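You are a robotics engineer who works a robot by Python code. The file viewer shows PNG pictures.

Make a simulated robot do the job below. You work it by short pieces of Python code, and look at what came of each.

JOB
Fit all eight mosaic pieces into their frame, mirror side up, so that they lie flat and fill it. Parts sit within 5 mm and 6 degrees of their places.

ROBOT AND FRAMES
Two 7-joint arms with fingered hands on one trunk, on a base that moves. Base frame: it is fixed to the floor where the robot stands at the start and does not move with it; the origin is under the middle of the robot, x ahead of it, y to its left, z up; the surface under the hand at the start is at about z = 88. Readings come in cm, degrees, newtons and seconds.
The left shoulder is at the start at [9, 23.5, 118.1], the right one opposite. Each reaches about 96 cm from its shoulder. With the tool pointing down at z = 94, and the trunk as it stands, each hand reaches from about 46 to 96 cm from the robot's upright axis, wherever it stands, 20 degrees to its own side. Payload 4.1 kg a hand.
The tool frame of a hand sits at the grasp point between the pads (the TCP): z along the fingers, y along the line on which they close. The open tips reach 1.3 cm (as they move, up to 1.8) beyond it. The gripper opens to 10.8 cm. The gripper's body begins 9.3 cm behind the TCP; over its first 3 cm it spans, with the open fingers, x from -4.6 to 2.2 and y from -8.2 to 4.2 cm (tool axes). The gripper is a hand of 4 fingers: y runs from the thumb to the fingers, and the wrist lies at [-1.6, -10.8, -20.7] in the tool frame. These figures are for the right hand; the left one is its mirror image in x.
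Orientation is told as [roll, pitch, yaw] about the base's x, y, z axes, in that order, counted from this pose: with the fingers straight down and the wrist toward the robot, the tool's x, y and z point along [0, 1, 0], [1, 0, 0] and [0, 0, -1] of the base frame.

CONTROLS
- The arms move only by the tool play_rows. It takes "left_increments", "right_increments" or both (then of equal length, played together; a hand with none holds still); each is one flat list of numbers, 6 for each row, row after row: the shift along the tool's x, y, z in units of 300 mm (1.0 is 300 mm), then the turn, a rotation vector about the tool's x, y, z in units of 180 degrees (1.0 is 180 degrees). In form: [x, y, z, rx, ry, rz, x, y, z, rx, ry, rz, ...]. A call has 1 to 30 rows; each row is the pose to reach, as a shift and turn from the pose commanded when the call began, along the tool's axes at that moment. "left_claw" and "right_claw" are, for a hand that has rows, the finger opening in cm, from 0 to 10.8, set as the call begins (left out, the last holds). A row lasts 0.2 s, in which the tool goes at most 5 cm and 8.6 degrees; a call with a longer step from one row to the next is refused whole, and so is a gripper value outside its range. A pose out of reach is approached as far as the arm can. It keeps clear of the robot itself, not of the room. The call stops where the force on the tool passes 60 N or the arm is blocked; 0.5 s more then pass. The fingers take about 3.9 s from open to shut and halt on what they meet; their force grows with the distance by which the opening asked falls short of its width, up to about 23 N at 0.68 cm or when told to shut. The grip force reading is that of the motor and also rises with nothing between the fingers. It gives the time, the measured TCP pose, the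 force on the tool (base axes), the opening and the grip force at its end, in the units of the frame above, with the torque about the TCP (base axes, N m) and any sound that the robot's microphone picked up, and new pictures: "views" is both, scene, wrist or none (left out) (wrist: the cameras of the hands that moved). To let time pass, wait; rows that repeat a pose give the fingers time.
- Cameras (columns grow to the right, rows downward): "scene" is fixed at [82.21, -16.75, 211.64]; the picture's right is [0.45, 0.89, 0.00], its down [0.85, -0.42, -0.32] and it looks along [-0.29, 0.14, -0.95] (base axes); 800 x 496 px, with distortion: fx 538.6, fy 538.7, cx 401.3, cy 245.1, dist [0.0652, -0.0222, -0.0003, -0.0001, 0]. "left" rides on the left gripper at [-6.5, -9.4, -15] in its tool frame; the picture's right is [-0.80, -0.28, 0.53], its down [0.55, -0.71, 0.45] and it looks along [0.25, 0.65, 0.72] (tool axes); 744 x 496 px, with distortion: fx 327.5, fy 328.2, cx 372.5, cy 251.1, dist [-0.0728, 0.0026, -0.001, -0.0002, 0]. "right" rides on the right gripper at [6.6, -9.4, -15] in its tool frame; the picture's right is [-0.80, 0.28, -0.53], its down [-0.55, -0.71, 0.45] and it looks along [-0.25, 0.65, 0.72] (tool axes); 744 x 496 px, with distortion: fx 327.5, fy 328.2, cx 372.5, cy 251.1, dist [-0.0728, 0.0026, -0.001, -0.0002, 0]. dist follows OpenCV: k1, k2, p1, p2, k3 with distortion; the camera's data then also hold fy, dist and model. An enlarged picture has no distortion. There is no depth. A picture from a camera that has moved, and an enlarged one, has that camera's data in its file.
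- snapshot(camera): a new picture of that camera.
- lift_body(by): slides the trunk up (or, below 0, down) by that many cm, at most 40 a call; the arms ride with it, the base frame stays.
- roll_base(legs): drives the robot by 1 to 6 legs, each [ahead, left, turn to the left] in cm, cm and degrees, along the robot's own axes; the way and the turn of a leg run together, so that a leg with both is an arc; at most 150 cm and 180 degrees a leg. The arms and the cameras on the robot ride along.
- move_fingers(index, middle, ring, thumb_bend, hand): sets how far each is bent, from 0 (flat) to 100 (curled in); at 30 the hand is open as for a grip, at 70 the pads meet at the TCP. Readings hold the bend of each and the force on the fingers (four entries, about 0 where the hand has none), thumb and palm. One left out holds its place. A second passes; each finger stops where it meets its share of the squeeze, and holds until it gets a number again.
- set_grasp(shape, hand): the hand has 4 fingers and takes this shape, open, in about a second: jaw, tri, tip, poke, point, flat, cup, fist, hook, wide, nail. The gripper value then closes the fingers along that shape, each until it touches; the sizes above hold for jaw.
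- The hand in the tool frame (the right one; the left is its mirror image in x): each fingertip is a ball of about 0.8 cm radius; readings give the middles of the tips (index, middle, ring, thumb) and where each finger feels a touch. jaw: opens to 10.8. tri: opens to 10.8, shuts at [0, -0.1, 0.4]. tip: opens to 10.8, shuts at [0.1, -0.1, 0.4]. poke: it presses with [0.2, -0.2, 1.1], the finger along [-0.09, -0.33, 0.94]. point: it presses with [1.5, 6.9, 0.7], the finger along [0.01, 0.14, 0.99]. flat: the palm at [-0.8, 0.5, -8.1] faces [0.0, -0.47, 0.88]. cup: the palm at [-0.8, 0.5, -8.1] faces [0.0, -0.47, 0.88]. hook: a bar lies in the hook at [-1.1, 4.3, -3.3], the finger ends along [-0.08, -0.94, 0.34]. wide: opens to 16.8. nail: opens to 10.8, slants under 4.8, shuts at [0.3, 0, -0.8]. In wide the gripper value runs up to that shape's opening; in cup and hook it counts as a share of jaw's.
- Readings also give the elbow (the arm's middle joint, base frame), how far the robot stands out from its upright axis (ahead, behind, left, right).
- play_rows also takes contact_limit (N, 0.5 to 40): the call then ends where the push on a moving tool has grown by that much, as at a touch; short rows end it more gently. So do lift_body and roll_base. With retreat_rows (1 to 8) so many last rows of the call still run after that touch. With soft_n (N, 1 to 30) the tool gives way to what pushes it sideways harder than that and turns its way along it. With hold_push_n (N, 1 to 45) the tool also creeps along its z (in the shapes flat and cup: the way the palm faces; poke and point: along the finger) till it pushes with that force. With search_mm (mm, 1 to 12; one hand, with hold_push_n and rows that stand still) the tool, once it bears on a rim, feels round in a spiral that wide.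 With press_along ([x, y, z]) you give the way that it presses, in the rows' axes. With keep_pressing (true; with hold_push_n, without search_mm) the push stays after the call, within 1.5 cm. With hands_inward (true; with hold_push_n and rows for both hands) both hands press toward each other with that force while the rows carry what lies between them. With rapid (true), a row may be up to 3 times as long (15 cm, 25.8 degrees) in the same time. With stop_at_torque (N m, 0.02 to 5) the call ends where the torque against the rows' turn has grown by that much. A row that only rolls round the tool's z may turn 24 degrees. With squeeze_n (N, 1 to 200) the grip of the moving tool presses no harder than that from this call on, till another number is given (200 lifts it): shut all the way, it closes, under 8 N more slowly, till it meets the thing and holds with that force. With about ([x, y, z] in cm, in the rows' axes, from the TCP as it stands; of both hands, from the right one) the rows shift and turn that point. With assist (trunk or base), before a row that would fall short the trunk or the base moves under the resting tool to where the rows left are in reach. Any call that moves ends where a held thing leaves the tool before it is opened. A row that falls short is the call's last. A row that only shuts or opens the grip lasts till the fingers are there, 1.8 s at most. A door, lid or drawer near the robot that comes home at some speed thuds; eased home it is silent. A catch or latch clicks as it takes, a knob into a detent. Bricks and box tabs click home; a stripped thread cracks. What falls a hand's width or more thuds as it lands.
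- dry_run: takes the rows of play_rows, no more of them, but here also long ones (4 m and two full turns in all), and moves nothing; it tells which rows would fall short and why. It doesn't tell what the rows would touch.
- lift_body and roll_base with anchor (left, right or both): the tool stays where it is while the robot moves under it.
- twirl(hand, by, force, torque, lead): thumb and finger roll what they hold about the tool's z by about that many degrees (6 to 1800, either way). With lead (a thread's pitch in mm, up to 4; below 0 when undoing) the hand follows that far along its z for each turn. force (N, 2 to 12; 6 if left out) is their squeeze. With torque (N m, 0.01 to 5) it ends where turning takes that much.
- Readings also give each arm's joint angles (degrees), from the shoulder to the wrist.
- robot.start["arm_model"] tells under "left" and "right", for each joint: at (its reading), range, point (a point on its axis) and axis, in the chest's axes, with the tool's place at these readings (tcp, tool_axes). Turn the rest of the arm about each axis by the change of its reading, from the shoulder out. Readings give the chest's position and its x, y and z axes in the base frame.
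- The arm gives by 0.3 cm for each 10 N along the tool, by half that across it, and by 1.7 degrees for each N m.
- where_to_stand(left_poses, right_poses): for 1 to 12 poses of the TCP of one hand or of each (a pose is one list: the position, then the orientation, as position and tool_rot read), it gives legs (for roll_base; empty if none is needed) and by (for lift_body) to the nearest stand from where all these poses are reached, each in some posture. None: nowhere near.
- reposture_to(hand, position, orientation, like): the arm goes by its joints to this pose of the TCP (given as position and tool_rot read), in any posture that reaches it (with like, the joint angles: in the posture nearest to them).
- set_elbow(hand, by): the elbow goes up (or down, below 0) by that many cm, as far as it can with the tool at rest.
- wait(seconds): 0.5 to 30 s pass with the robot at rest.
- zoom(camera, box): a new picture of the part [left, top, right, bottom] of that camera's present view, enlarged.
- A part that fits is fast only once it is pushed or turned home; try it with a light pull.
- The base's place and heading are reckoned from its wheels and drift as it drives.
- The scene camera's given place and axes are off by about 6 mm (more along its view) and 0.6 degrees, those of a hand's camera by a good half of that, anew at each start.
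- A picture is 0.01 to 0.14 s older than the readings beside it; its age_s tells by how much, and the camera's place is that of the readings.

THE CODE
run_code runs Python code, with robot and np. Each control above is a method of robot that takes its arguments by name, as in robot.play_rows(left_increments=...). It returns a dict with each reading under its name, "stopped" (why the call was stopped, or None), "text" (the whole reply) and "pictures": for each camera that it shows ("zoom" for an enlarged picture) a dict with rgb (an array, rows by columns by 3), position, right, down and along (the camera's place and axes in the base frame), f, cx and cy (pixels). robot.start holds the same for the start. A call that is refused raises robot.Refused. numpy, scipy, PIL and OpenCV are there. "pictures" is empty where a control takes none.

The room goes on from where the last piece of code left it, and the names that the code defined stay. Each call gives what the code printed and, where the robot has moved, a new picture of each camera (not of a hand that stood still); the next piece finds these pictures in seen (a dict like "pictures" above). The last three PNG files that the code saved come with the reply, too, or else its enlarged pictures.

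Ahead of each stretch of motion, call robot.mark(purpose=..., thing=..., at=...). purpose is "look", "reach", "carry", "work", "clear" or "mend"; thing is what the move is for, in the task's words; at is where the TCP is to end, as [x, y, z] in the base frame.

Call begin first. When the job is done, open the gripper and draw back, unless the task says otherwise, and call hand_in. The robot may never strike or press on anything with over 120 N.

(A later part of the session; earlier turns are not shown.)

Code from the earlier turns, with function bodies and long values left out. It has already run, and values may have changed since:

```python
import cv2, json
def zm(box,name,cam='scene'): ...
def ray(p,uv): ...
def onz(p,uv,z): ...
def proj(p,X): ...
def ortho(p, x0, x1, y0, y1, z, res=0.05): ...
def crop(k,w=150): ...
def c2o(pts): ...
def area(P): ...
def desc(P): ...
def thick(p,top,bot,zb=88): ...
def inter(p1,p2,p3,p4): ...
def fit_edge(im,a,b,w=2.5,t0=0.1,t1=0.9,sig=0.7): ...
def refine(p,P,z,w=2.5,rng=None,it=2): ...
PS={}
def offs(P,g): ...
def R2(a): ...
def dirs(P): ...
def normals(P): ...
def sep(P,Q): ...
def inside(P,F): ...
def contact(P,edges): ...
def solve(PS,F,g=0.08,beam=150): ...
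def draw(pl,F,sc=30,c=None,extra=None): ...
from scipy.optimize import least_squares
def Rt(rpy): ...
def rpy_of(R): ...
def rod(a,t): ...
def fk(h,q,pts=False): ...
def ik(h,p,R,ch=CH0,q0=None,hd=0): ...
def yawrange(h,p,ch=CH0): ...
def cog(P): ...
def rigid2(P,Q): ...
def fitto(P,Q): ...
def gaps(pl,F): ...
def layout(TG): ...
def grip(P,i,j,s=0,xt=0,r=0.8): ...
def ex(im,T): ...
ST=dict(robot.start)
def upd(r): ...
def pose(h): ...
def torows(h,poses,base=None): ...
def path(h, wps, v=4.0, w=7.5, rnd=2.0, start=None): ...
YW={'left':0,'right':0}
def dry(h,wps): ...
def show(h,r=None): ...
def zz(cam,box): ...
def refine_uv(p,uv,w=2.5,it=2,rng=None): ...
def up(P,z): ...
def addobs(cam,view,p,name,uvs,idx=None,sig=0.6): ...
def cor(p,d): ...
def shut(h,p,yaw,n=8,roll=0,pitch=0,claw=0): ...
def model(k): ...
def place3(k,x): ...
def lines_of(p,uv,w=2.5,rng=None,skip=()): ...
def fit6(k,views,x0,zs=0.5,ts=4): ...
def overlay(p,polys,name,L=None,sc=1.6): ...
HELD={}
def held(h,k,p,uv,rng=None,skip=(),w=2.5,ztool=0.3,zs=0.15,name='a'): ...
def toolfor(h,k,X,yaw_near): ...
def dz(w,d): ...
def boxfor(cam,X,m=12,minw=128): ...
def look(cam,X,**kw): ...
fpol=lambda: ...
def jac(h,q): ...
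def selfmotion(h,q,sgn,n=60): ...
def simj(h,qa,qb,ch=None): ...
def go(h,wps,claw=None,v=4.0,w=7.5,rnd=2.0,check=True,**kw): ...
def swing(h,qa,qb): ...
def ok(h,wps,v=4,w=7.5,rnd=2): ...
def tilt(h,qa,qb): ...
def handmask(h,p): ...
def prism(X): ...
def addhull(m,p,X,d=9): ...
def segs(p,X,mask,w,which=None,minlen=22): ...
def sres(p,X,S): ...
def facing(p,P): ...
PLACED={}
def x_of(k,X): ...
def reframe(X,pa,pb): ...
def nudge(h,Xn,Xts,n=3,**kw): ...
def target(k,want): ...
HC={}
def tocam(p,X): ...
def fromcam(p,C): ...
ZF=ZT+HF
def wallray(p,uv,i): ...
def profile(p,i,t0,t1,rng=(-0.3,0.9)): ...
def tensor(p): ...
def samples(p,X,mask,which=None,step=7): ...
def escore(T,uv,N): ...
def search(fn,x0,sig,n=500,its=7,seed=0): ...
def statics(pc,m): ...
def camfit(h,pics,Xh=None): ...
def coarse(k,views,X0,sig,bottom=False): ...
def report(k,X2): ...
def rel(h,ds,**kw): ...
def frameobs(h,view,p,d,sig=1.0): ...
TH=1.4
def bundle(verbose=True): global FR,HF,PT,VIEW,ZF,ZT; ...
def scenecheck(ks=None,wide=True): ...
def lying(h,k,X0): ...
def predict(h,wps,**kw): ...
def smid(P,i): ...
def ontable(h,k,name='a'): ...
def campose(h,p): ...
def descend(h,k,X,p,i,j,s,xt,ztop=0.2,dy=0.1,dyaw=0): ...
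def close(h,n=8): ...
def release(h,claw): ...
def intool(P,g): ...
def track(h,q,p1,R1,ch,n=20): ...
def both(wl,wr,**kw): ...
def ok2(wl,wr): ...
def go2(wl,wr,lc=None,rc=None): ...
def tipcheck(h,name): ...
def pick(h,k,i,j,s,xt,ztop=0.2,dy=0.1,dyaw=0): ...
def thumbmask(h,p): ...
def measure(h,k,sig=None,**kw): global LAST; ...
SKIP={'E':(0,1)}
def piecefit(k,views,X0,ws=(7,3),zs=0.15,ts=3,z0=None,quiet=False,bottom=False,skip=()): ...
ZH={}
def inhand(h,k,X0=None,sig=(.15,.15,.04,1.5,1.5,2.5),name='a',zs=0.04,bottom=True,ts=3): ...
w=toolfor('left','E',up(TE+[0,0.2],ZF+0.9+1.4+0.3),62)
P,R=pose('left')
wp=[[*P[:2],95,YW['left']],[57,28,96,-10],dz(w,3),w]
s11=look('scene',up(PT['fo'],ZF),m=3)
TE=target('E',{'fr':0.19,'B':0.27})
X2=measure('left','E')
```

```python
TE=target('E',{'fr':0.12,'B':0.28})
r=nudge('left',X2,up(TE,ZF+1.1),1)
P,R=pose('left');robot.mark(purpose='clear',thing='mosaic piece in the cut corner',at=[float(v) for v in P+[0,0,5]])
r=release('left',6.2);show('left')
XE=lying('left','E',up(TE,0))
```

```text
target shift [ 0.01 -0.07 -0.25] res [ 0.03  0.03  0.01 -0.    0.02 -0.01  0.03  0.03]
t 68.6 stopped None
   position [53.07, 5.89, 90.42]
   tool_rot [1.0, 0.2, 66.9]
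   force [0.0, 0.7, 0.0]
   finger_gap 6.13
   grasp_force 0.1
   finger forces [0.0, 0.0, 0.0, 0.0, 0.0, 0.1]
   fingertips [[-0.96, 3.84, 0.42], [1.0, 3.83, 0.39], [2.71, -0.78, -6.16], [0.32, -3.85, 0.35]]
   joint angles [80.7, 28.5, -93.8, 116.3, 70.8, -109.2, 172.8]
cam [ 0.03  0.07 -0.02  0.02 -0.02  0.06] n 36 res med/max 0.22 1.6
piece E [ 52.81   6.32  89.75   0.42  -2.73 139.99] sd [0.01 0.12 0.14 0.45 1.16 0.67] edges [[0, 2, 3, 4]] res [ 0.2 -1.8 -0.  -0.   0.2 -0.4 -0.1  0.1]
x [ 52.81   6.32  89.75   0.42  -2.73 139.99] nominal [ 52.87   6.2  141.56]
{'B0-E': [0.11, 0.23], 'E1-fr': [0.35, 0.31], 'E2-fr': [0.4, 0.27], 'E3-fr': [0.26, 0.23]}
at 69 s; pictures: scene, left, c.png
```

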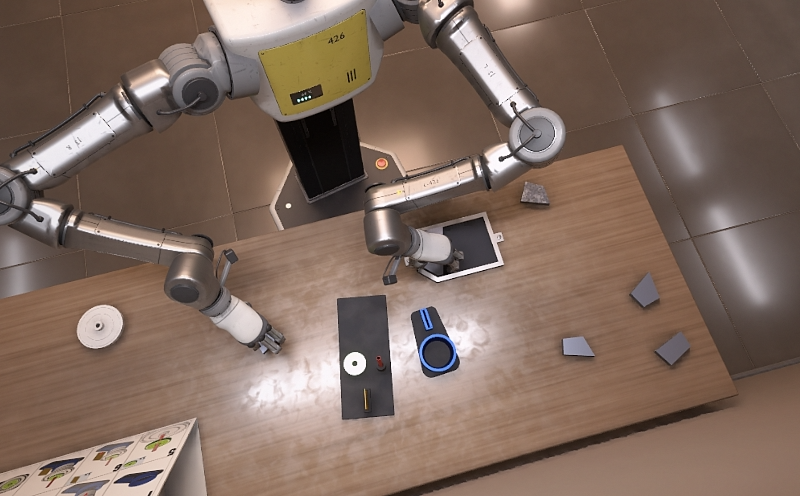

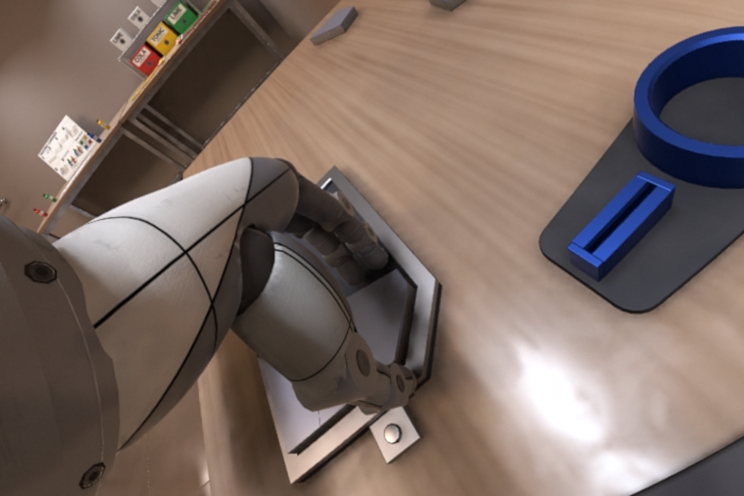

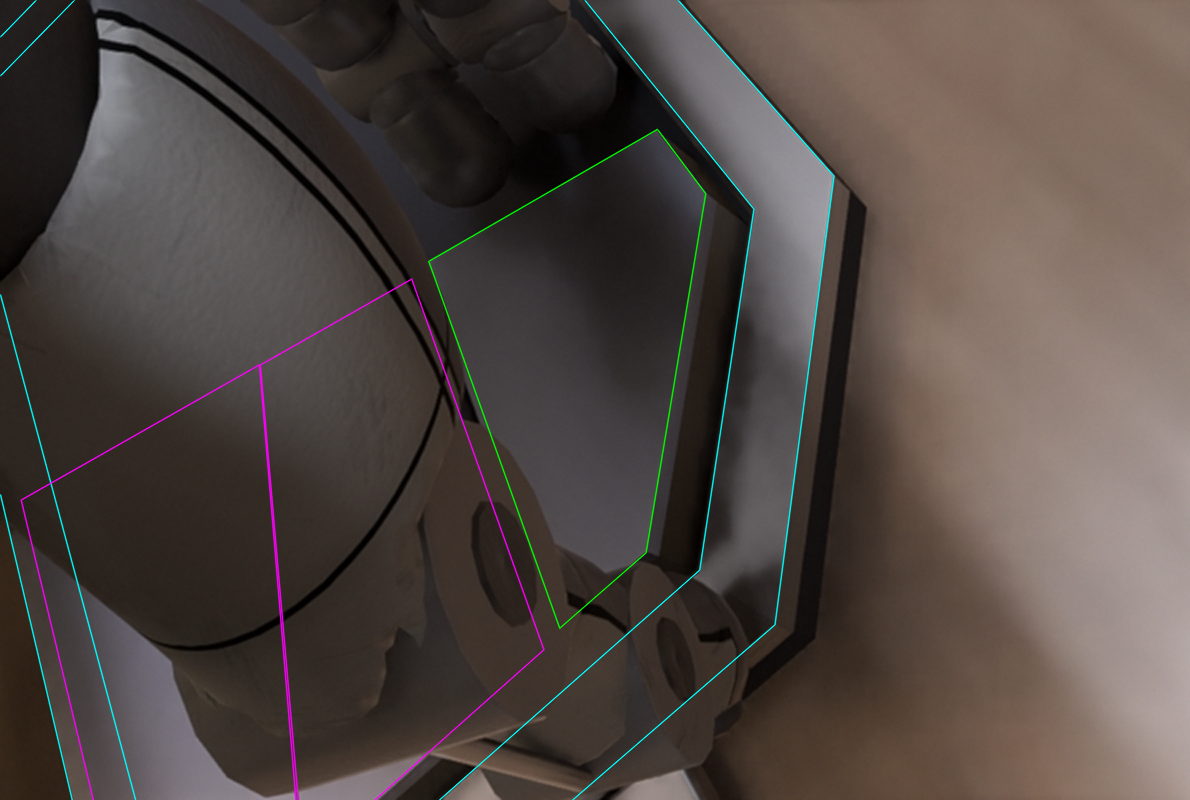

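```python
PLACED['E']=up(TE+[0,0.1],ZF+0.9)
gF=grip(PS['F'],0,2,-0.3,0.35);print(gF)
robot.mark(purpose='reach',thing='mosaic piece for the far left corner',at=[float(gF[0][0]),float(gF[0][1]),89.6])
P,R=pose('left');wp=[[*P[:2],95,66],[64,20,97,25],[*gF[0],95,gF[1]],[*gF[0],92,gF[1]]];predict('left',wp)
r=go('left',wp,claw=6.0);show('left');print(ST['left_elbow'])
s12=scenecheck(['E'])
gC=grip(PS['C'],1,3,0.5,-0.4)
robot.mark(purpose='reach',thing='mosaic piece for the far wall, right of the middle',at=[float(gC[0][0]),float(gC[0][1]),89.6])
SKIP['C']=(0,)
X=pick('right','C',1,3,0.45,-0.4)
```

```text
(array([83.56, 25.75]), np.float64(-29.45180221127021), np.float64(4.011250891105261), [array([86.47, 25.19]), array([85.53, 23.54]), array([81.29, 27.43])])
end q [ 81.  45. -99.  63. 103. -28.   2.] min [  81.   29. -109.   63.   43. -109.    2.] max [ 88.  59. -92. 123. 103. -24. 172.] elbow end [ 44.  40. 126.] lowest [ 47.  29. 123.]
t 72.3 stopped None
   position [83.77, 25.65, 92.2]
   tool_rot [0.1, 0.1, -29.6]
   force [0.4, 0.0, -0.2]
   finger_gap 6.06
   grasp_force 0.1
   finger forces [0.1, 0.0, 0.0, 0.0, 0.1, 0.1]
   fingertips [[-0.91, 3.83, 0.39], [0.98, 3.84, 0.43], [2.72, -0.82, -5.97], [0.41, -3.82, 0.25]]
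   joint angles [83.5, 45.8, -102.3, 64.6, 104.7, -27.0, 2.5]
[44.14, 39.87, 126.52]
piece E [ 52.82   6.21  89.96   0.03  -0.01 141.44] sd [0.01 0.01 0.   0.02 0.02 0.25] edges [[0, 1, 2, 3, 4]] res [-0.1  0.1  0.2  0.1  0.2  0.  -0.1 -0.   0.1  0.3]
x [ 52.82   6.21  89.96   0.03  -0.01 141.44] nominal [ 52.87   6.2  141.56]
{'B0-E': [0.24, 0.22], 'E1-fr': [0.19, 0.18], 'E2-fr': [0.23, 0.22], 'E3-fr': [0.22, 0.23]}
piece C [ 50.01 -35.76  89.26   0.09   0.03   0.01] sd [0.03 0.01 0.05 0.19 0.18 0.16] edges [[1, 2, 3]] res [ 0.1 -0.1 -0.1  0.  -0.  -0. ]
seen - model [ 0.04 -0.11 -0.1 ]
move [ 0.44 -0.28 -2.53]
piece C [ 50.15 -35.64  89.42   0.06   0.06   0.06] sd [0.03 0.01 0.05 0.19 0.18 0.17] edges [[1, 2, 3]] res [ 0.2 -0.3 -0.2  0.1 -0.  -0. ]
seen - model [0.18 0.01 0.06]
[[-2.08, -2.47, 0.06], [-3.62, 2.82, 0.06], [2.34, 2.81, 0.07], [0.75, -3.38, 0.06]] [49.68, -35.31, 89.45] [0.0, 0.1, 0.0, 0.0, 0.0, 0.0]
t 76.1 stopped None
   position [49.69, -35.34, 89.47]
   tool_rot [0.2, -0.1, 22.6]
   force [0.7, -1.0, -0.7]
   finger_gap 5.33
   grasp_force 7.9
   finger forces [4.9, 3.3, 0.0, 0.1, 7.7, 0.0]
   fingertips [[1.03, 3.33, 0.41], [-0.86, 3.25, 0.41], [-2.64, -0.81, -6.42], [-0.46, -3.7, 0.38]]
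   joint angles [18.6, 85.9, -51.1, 131.7, 33.6, -39.1, 50.7]
   right_touch: [[0.93, 2.76, 0.43], [-0.96, 2.71, 0.44], -, [-0.19, -3.04, 0.36]]
piece C [ 50.16 -35.62  89.42   0.45  -0.14  -0.13] sd [0.02 0.01 0.04 0.57 0.39 0.29] edges [[1, 1, 1, 2], [2, 3]] res [ 0.2  0.1  0.1 -0.2 -0.2 -0.1 -0.4 -0.2  0.2  0.4 -0.4  0.3]
slip [0.03 0.03 0.03]
[[-2.04, -2.47, 0.11], [-3.6, 2.81, 0.09], [2.36, 2.83, 0.08], [0.79, -3.37, 0.1]]
at 76 s; pictures: scene, right, left, c.png, a.png
```

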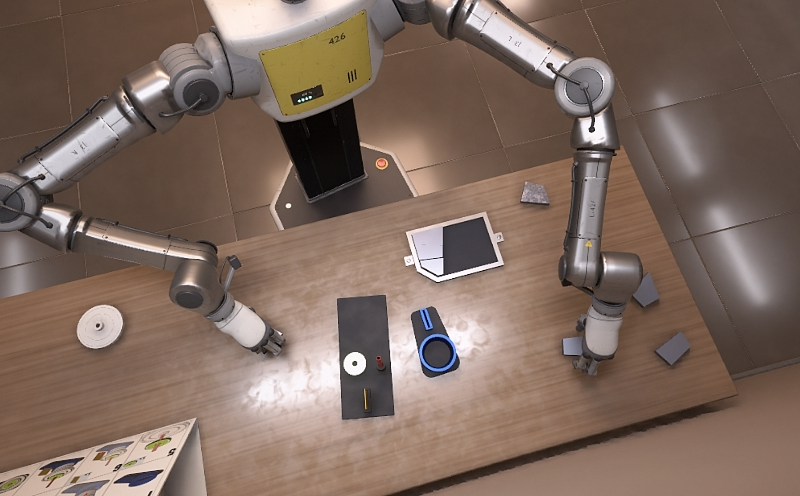

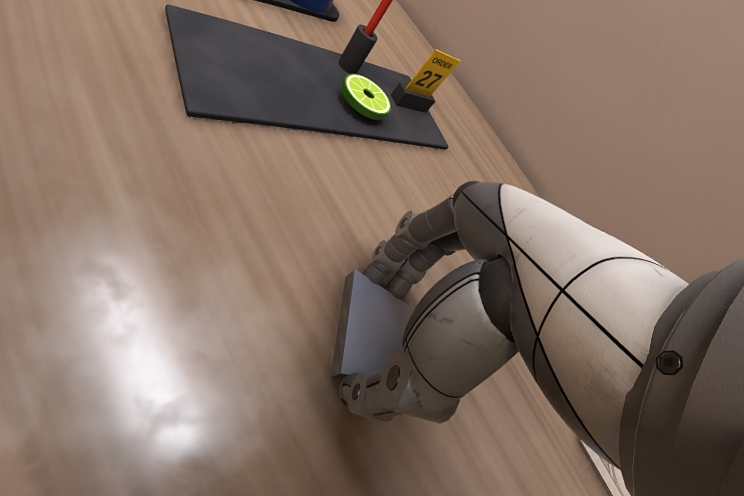

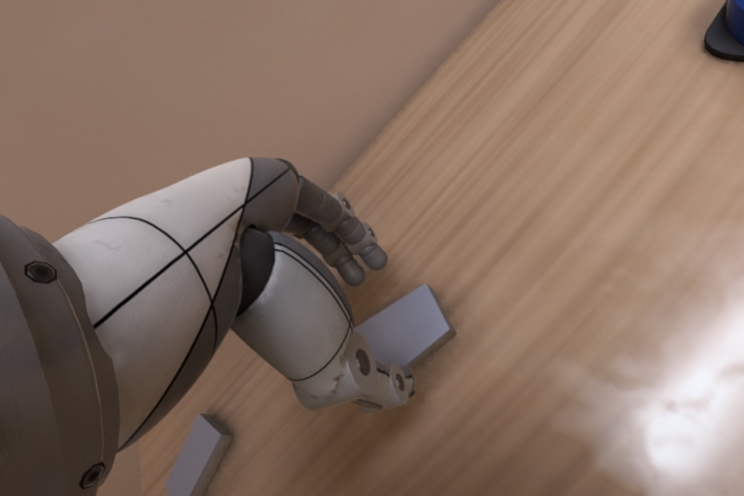

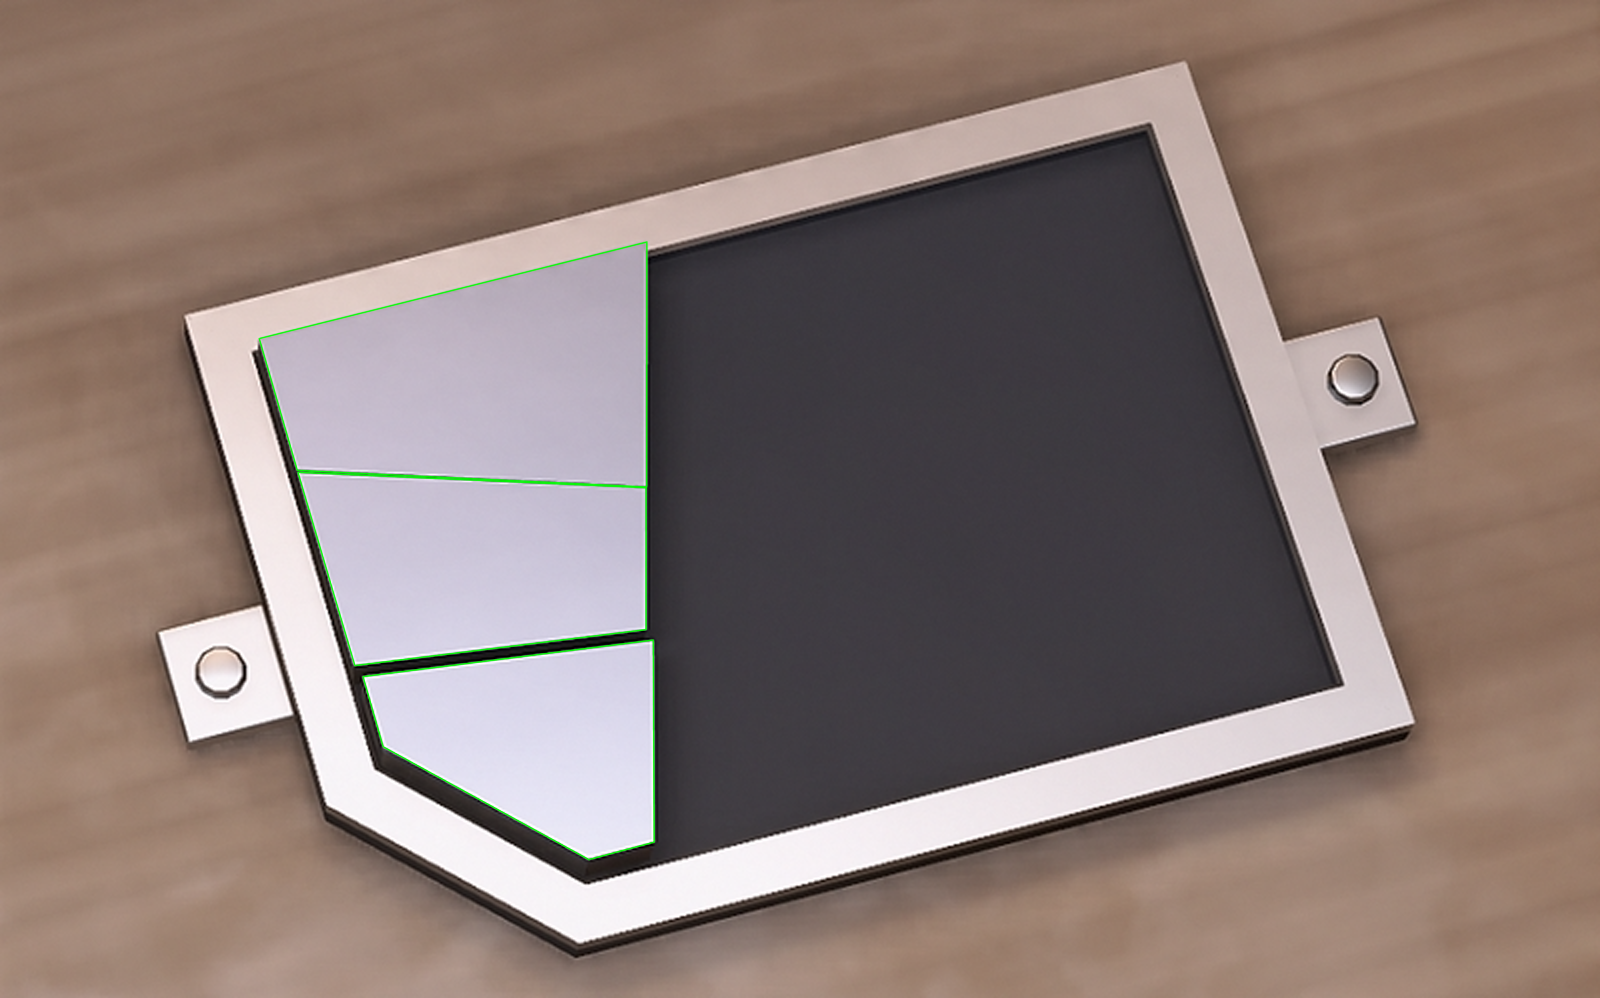

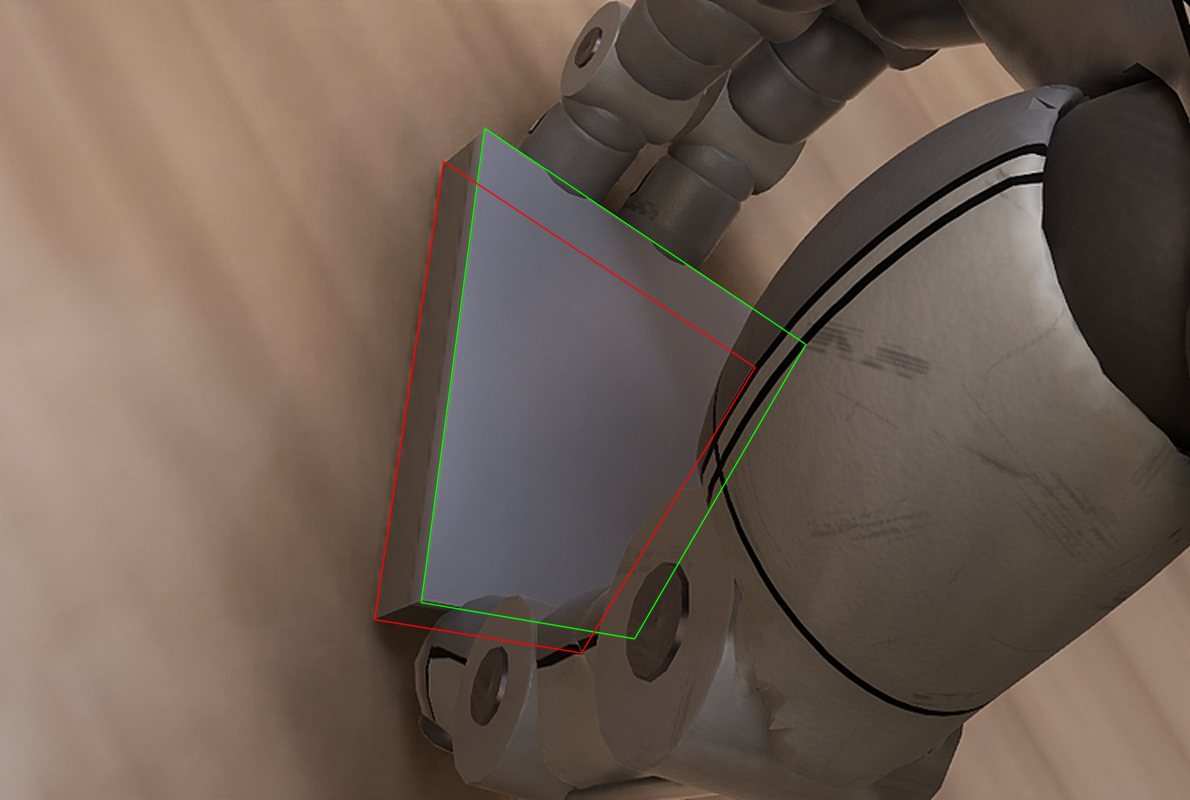

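```python
TC=target('C',{'fr':0.15,'B':0.05,'E':-0.09})
w=toolfor('right','C',up(TC+[-0.0,0.7],ZF+1.4+0.7),-11);print(w)
robot.mark(purpose='carry',thing='mosaic piece for the far wall, right of the middle',at=[float(w[0]),float(w[1]-0.7),90.5])
P,R=pose('right');wp=[[*P[:2],95,YW['right']],[54,-12,95.5,8],dz(w,4),w];predict('right',wp)
r=go('right',wp);show('right');print(ST['right_elbow'])
X2=measure('right','C',(.06,.06,.03,1.5,1.5,1))
s13=look('scene',up(PT['fo'],ZF),m=3);overlay(cor(s13,'scene'),[(X2,(0,255,0))],'b')
```

```text
target shift [-0.01 -0.24 -0.1 ] res [ 0. -0.  0.  0. -0.  0.]
[ 53.64  11.88  91.25 -11.66  -0.16   0.2 ]
end q [  57.    7.  -73.  104.   20. -111.  101.] min [  20.    7.  -73.  104.   20. -114.   50.] max [ 58.  89. -50. 139.  40. -40. 101.] elbow end [ 41. -20. 104.] lowest [ 41. -20. 104.]
t 80.4 stopped None
   position [53.72, 11.97, 91.5]
   tool_rot [-0.2, 0.1, -11.6]
   force [-0.2, 0.8, -0.3]
   finger_gap 5.29
   grasp_force 8.0
   finger forces [4.7, 3.3, 0.0, 0.0, 7.7, 0.0]
   fingertips [[0.95, 3.29, 0.39], [-0.86, 3.25, 0.41], [-2.75, -0.43, -7.05], [-0.46, -3.7, 0.38]]
   joint angles [64.9, 11.2, -79.5, 106.5, 29.5, -107.9, 111.1]
   right_touch: [[1.04, 2.71, 0.44], [-0.87, 2.66, 0.39], -, [-0.18, -3.1, 0.31]]
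[43.04, -21.29, 108.82]
piece C [ 53.75  11.42  91.36   0.6    0.61 -34.61] sd [0.02 0.02 0.04 0.5  0.57 0.29] edges [[1, 1, 2], [2, 3]] res [ 0.4 -0.  -0.2 -0.3 -0.3 -0.2  0.2  0.3  0.  -0.1]
slip [0.08 0.05 0.09]
[[-1.98, -2.59, 0.08], [-3.56, 2.68, 0.16], [2.39, 2.73, 0.09], [0.86, -3.48, 0.04]]
cam [-0.09 -0.11  0.04 -0.04 -0.01  0.06] n 32 res med/max 0.14 0.6
x [ 53.83  11.53  91.33   0.64   0.63 -34.67] nominal [ 53.82  10.83 -34.3 ]
{'C1-fr': [0.33, 0.3], 'C0-E': [0.76, 0.74], 'C0-B': [0.9, 0.9]}
at 80 s; pictures: scene, right, a.png, b.png
```

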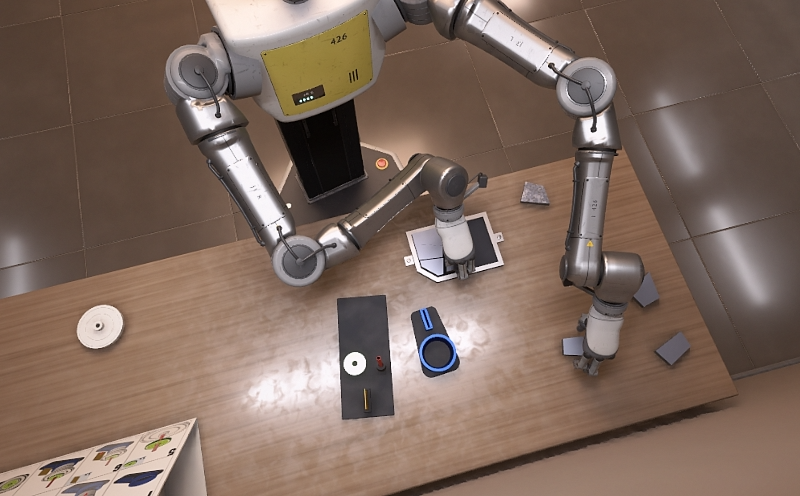

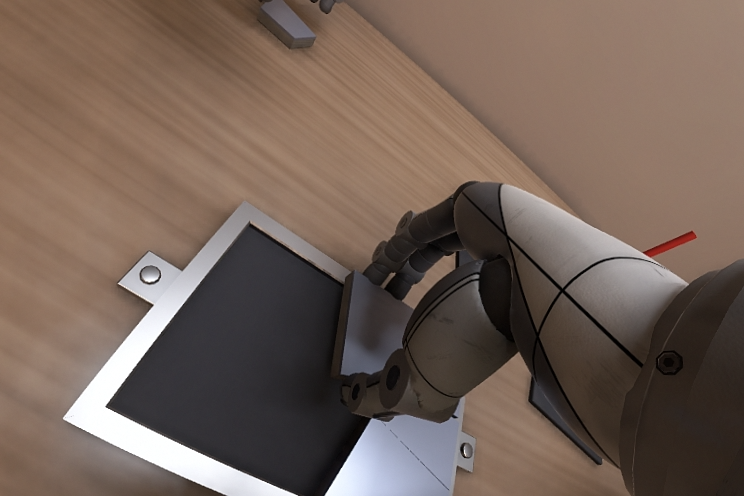

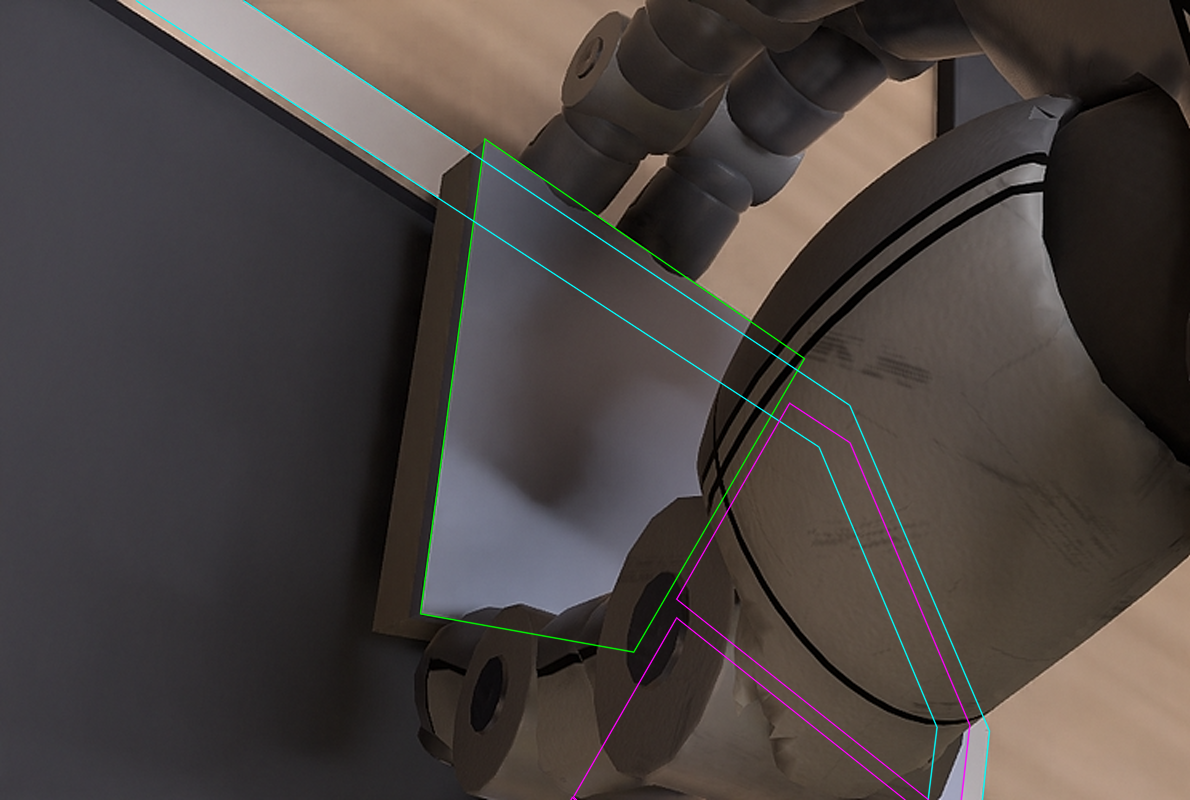

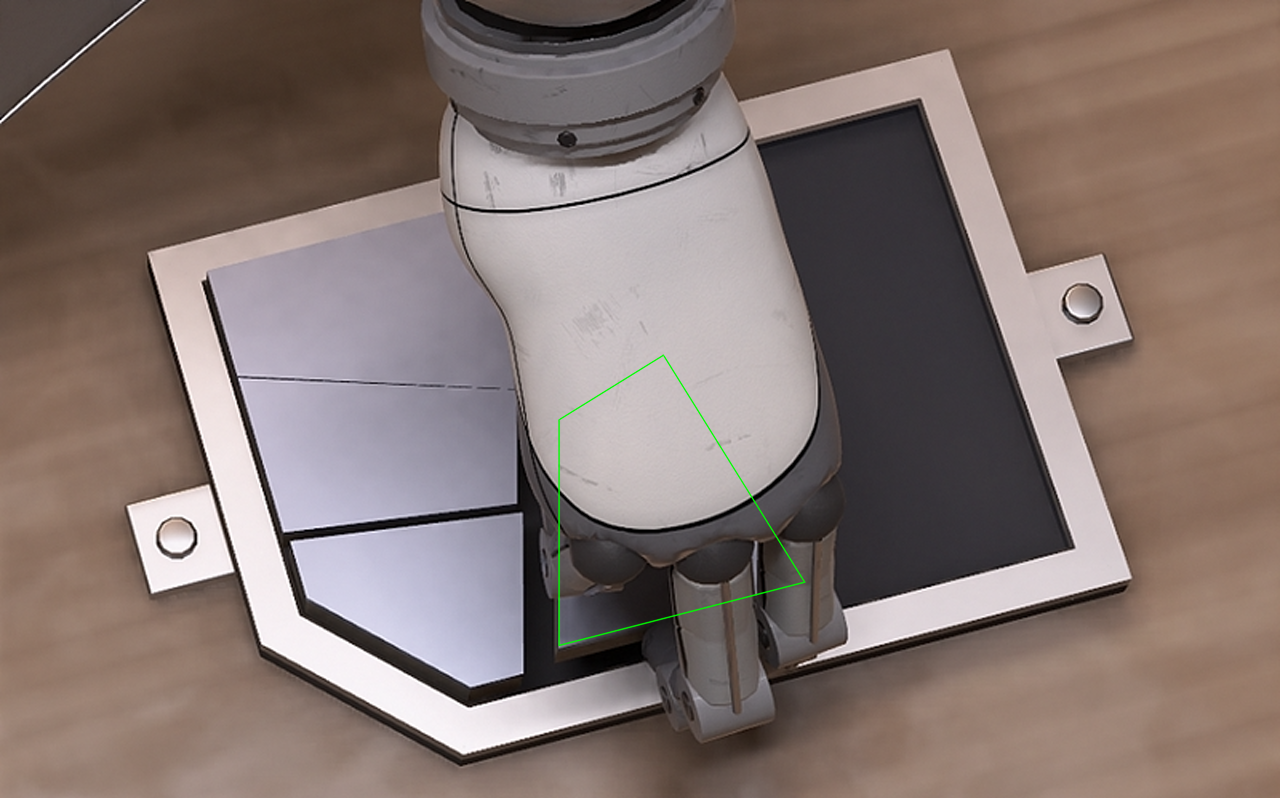

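```python
TC=target('C',{'fr':0.18,'B':0.05,'E':-0.09})
r=nudge('right',X2,[up(TC+[0.04,0.45],ZF+1.35),up(TC,ZF+1.3)],[3,2],contact_limit=5);show('right')
X2=measure('right','C')
```

```text
target shift [-0.04 -0.23 -0.1 ] res [ 0. -0.  0.  0. -0.  0.]
t 81.8 stopped None
   position [53.62, 11.15, 90.44]
   tool_rot [-0.4, -0.3, -11.6]
   force [0.5, 0.9, -1.2]
   finger_gap 5.29
   grasp_force 7.5
   finger forces [4.7, 3.3, 0.1, 0.1, 7.4, 0.0]
   fingertips [[0.93, 3.32, 0.43], [-0.86, 3.25, 0.41], [-2.75, -0.43, -7.05], [-0.46, -3.7, 0.38]]
   joint angles [66.7, 13.2, -83.0, 107.9, 31.1, -105.9, 114.4]
   right_touch: [[0.98, 2.68, 0.38], [-0.83, 2.74, 0.5], -, [-0.24, -3.06, 0.38]]
piece C [ 53.6   10.59  90.32   0.01   0.12 -34.61] sd [0.03 0.02 0.04 0.34 0.47 0.28] edges [[1, 1, 1, 2]] res [ 0.1  0.   0.1  0.  -0.  -0.2 -0.1  0.1]
slip [0.01 0.01 0.02]
[[-2.0, -2.58, 0.08], [-3.58, 2.69, 0.13], [2.38, 2.74, 0.09], [0.84, -3.47, 0.05]]
cam [ 0.08 -0.16  0.03  0.01 -0.06  0.06] n 34 res med/max 0.12 1.0
x [ 53.75  10.59  90.4    0.09   0.11 -34.62] nominal [ 53.82  10.83 -34.3 ]
{'C1-fr': [0.22, 0.19], 'C0-E': [-0.11, -0.12], 'C0-B': [0.03, 0.03]}
at 82 s; pictures: scene, right, a.png
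```

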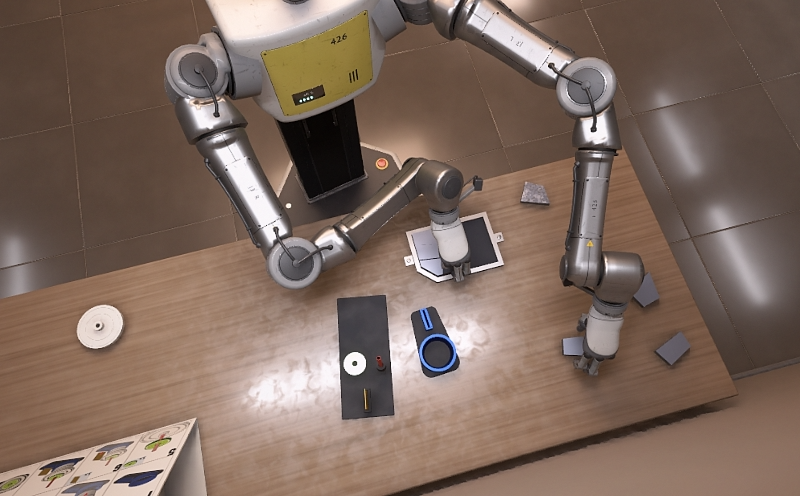

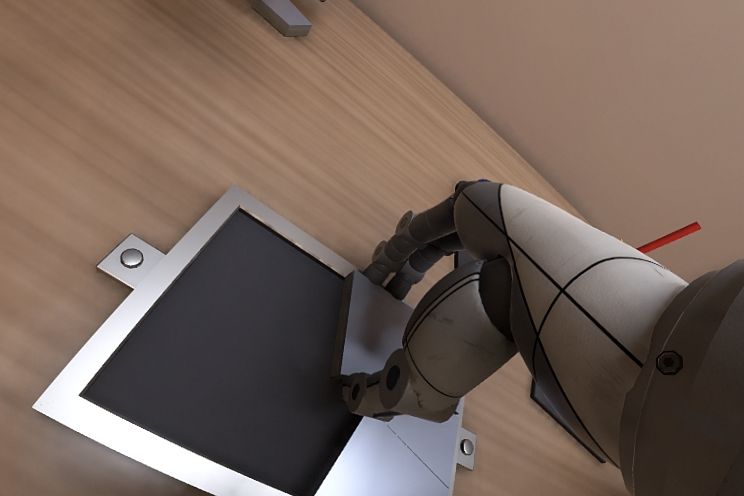

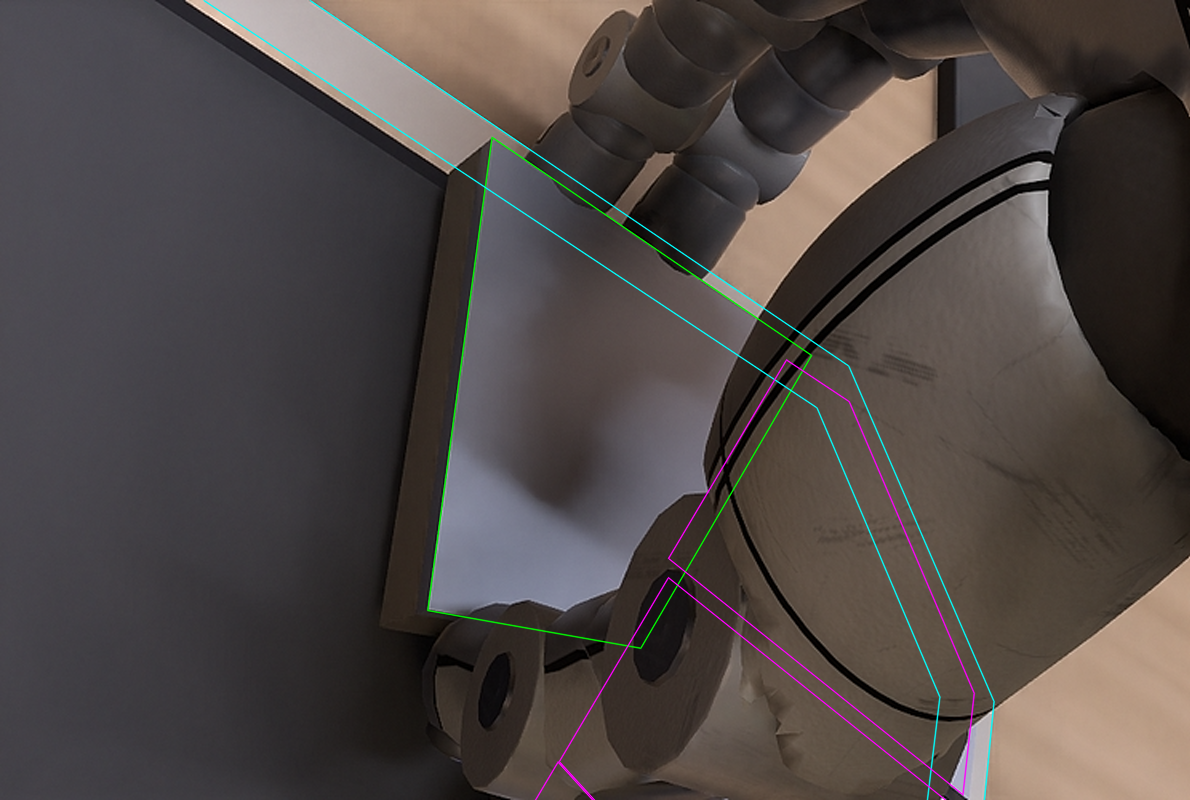

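```python
P,R=pose('right');robot.mark(purpose='clear',thing='mosaic piece at the far wall, right of the middle',at=[48,-30,102])
r=release('right',6.7);show('right')
PLACED['E'][:,:2]+=-0.12*normals(PLACED['E'][:,:2])[4]
def lying(h,k,X0,flat=False):
    PLACED.pop(k,None);X0=up(X0[:,:2],ZF+0.9)
    p1=look(h,prism(X0),m=28);p2=look(h,up(PT['fo'],ZF),m=6);d=camfit(h,[p1,p2],np.vstack([X0,X0-[0,0,1.2]]));pc=cor(p1,d);V=[(pc,thumbmask(h,p1))]
    X=coarse(k,V,X0,[.1,.1,.01,.1,.1,1.2]);X=piecefit(k,V,X,ws=(2.5,2),zs=0.03,ts=0.3,z0=ZF+0.9,skip=SKIP.get(k,()));report(k,X)
    overlay(pc,[(X,(0,255,0))]+fpol()+[(v,(255,0,255)) for v in PLACED.values()],'c');return X
XC=lying('right','C',X2)
```

```text
t 83.3 stopped None
   position [53.63, 11.17, 90.57]
   tool_rot [-0.4, -0.3, -11.6]
   force [0.7, 0.1, 0.0]
   finger_gap 6.71
   grasp_force 0.0
   finger forces [0.1, 0.1, 0.0, 0.0, 0.0, 0.0]
   fingertips [[1.02, 4.04, 0.39], [-0.96, 4.09, 0.47], [-2.69, -0.7, -6.12], [-0.39, -4.1, 0.3]]
   joint angles [66.7, 13.2, -83.0, 107.9, 31.1, -105.9, 114.4]
cam [ 0.13 -0.09 -0.03  0.08 -0.08 -0.09] n 34 res med/max 0.11 0.6
piece C [ 53.81  10.61  89.96   0.19  -0.06 -34.81] sd [0.01 0.02 0.03 0.25 0.22 0.18] edges [[1, 2, 3]] res [ 0.1 -0.1 -0.1  0.1 -0.   0. ]
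x [ 53.81  10.61  89.96   0.19  -0.06 -34.81] nominal [ 53.82  10.83 -34.3 ]
{'C1-fr': [0.17, 0.12], 'C0-E': [0.07, 0.03], 'C0-B': [0.09, 0.08]}
at 83 s; pictures: scene, right, c.png
```

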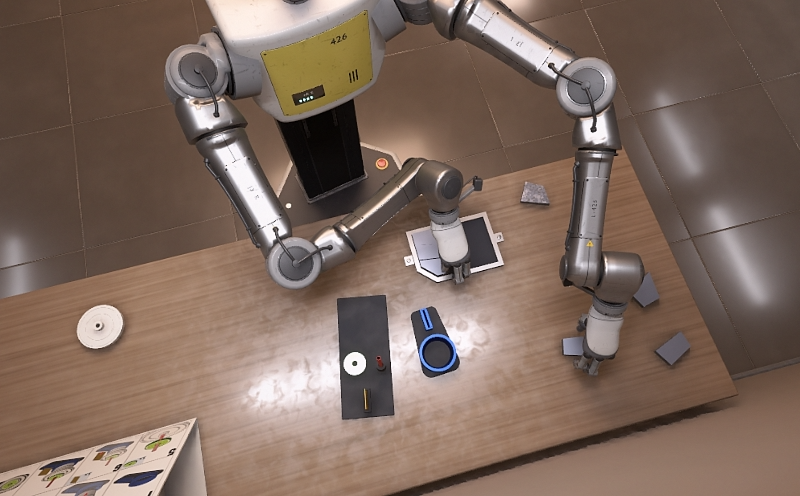

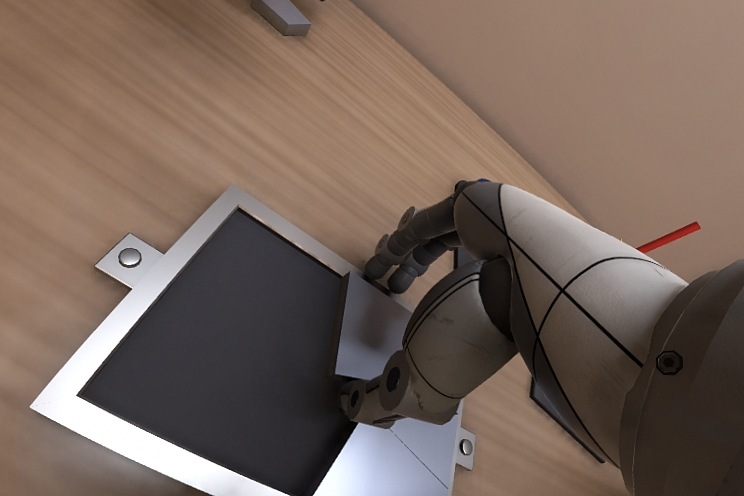

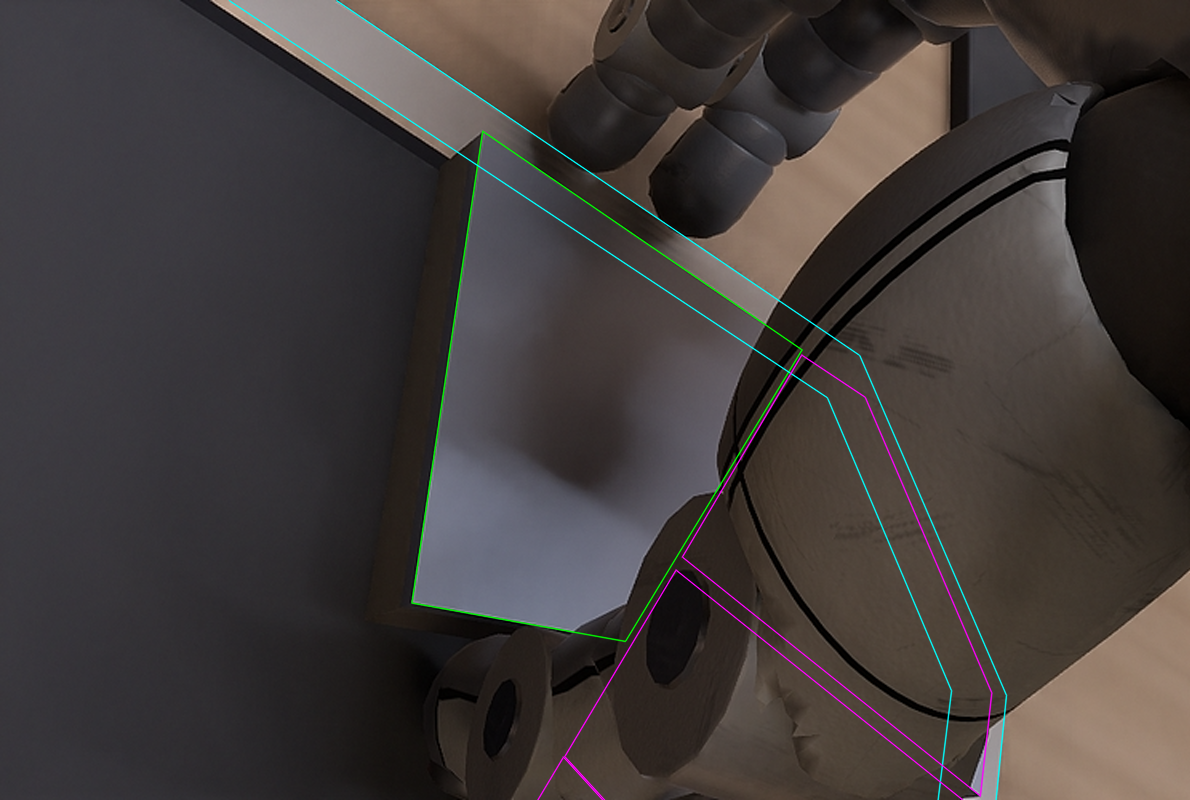

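```python
PLACED['C']=XC
P,R=pose('right');r=go('right',[[*P[:2],95,YW['right']],[52,-10,100,15],[47,-30,104,45]],claw=10.8);print(ST['right_position'],ST['right_joint angles'])
s14=scenecheck(['E','C'])
robot.mark(purpose='reach',thing='mosaic piece for the far left corner',at=[float(gF[0][0]),float(gF[0][1]),89.6])
def ontable(h,k,name='a'):
    X0=up(PS[k],ZT+TH);p=look(h,prism(X0),m=24);pc=cor(p,h);V=[(pc,thumbmask(h,p))]
    X=coarse(k,V,X0,[.12,.12,.07,.1,.1,.4],bottom=True);X=piecefit(k,V,X,ws=(2.5,2),zs=0.1,ts=0.2,z0=ZT+TH,skip=SKIP.get(k,()))
    overlay(pc,[(X,(0,255,0))],name);print('seen - model',X.mean(0)-X0.mean(0));return X,p
SKIP['F']=(1,)
X=pick('left','F',0,2,-0.25,0.25,ztop=0.22)
```

```text
[47.03, -30.13, 104.14] [108.6, 101.0, -127.6, 143.7, 67.3, -27.1, 25.7]
piece E [ 52.75   6.11  89.96  -0.03  -0.02 141.39] sd [0.01 0.01 0.   0.02 0.02 0.25] edges [[0, 1, 2, 3, 4]] res [-0.  -0.   0.1 -0.1  0.2 -0.2 -0.   0.  -0.2  0.2]
piece C [ 53.82  10.63  89.96  -0.03  -0.01 -34.9 ] sd [0.01 0.02 0.   0.02 0.02 0.23] edges [[1, 2, 3]] res [0.1 0.2 0.  0.1 0.1 0.2]
x [ 52.75   6.11  89.96  -0.03  -0.02 141.39] nominal [ 52.87   6.2  141.56]
{'C0-E': [0.08, 0.05], 'B0-E': [0.2, 0.19], 'E1-fr': [0.09, 0.07], 'E2-fr': [0.19, 0.17], 'E3-fr': [0.27, 0.28]}
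x [ 53.82  10.63  89.96  -0.03  -0.01 -34.9 ] nominal [ 53.82  10.83 -34.3 ]
{'C1-fr': [0.18, 0.12], 'C0-E': [0.08, 0.05], 'C0-B': [0.11, 0.11]}
piece F [83.91 25.93 89.4  -0.14 -0.05 -0.02] sd [0.03 0.01 0.06 0.19 0.19 0.17] edges [[0, 2, 3]] res [ 0.1  0.1  0.1  0.  -0.  -0. ]
seen - model [0.05 0.01 0.04]
move [-0.29  0.12 -2.55]
piece F [83.81 26.   89.31 -0.02  0.03 -0.03] sd [0.04 0.01 0.06 0.19 0.18 0.19] edges [[0, 2, 3]] res [-0.1 -0.  -0.  -0.1  0.   0. ]
seen - model [-0.06  0.08 -0.05]
[[-2.6, 2.04, 0.19], [4.27, 2.03, 0.22], [1.9, -2.22, 0.21], [-2.6, -1.45, 0.19]] [83.32, 25.77, 89.58] [0.0, 0.0, 0.0, 0.1, 0.0, 0.1]
t 91.5 stopped None
   position [83.31, 25.77, 89.55]
   tool_rot [0.2, 0.1, -29.6]
   force [-0.7, -0.1, -0.9]
   finger_gap 3.38
   grasp_force 7.4
   finger forces [3.3, 4.1, 0.0, 0.0, 7.2, 0.0]
   fingertips [[-0.92, 2.43, 0.39], [0.92, 2.37, 0.45], [2.72, -0.77, -6.53], [0.2, -2.82, 0.34]]
   joint angles [81.5, 45.1, -103.1, 64.6, 102.8, -24.6, 3.9]
   left_touch: [[-0.9, 1.8, 0.32], [0.89, 1.76, 0.39], -, [0.27, -2.06, 0.28]]
piece F [83.48 26.16 89.33 -0.18  0.38 -0.02] sd [0.02 0.01 0.04 0.39 0.31 0.2 ] edges [[0, 0, 2, 3], [2, 3]] res [-0.2 -0.   0.4  0.2 -0.2 -0.1 -0.1 -0.3  0.2  0.6  0.4 -0.1]
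slip [0.33 0.16 0.04]
[[-2.61, 1.7, 0.12], [4.26, 1.69, 0.19], [1.89, -2.55, 0.16], [-2.61, -1.78, 0.11]]
at 92 s; pictures: scene, right, left, c.png, a.png
```

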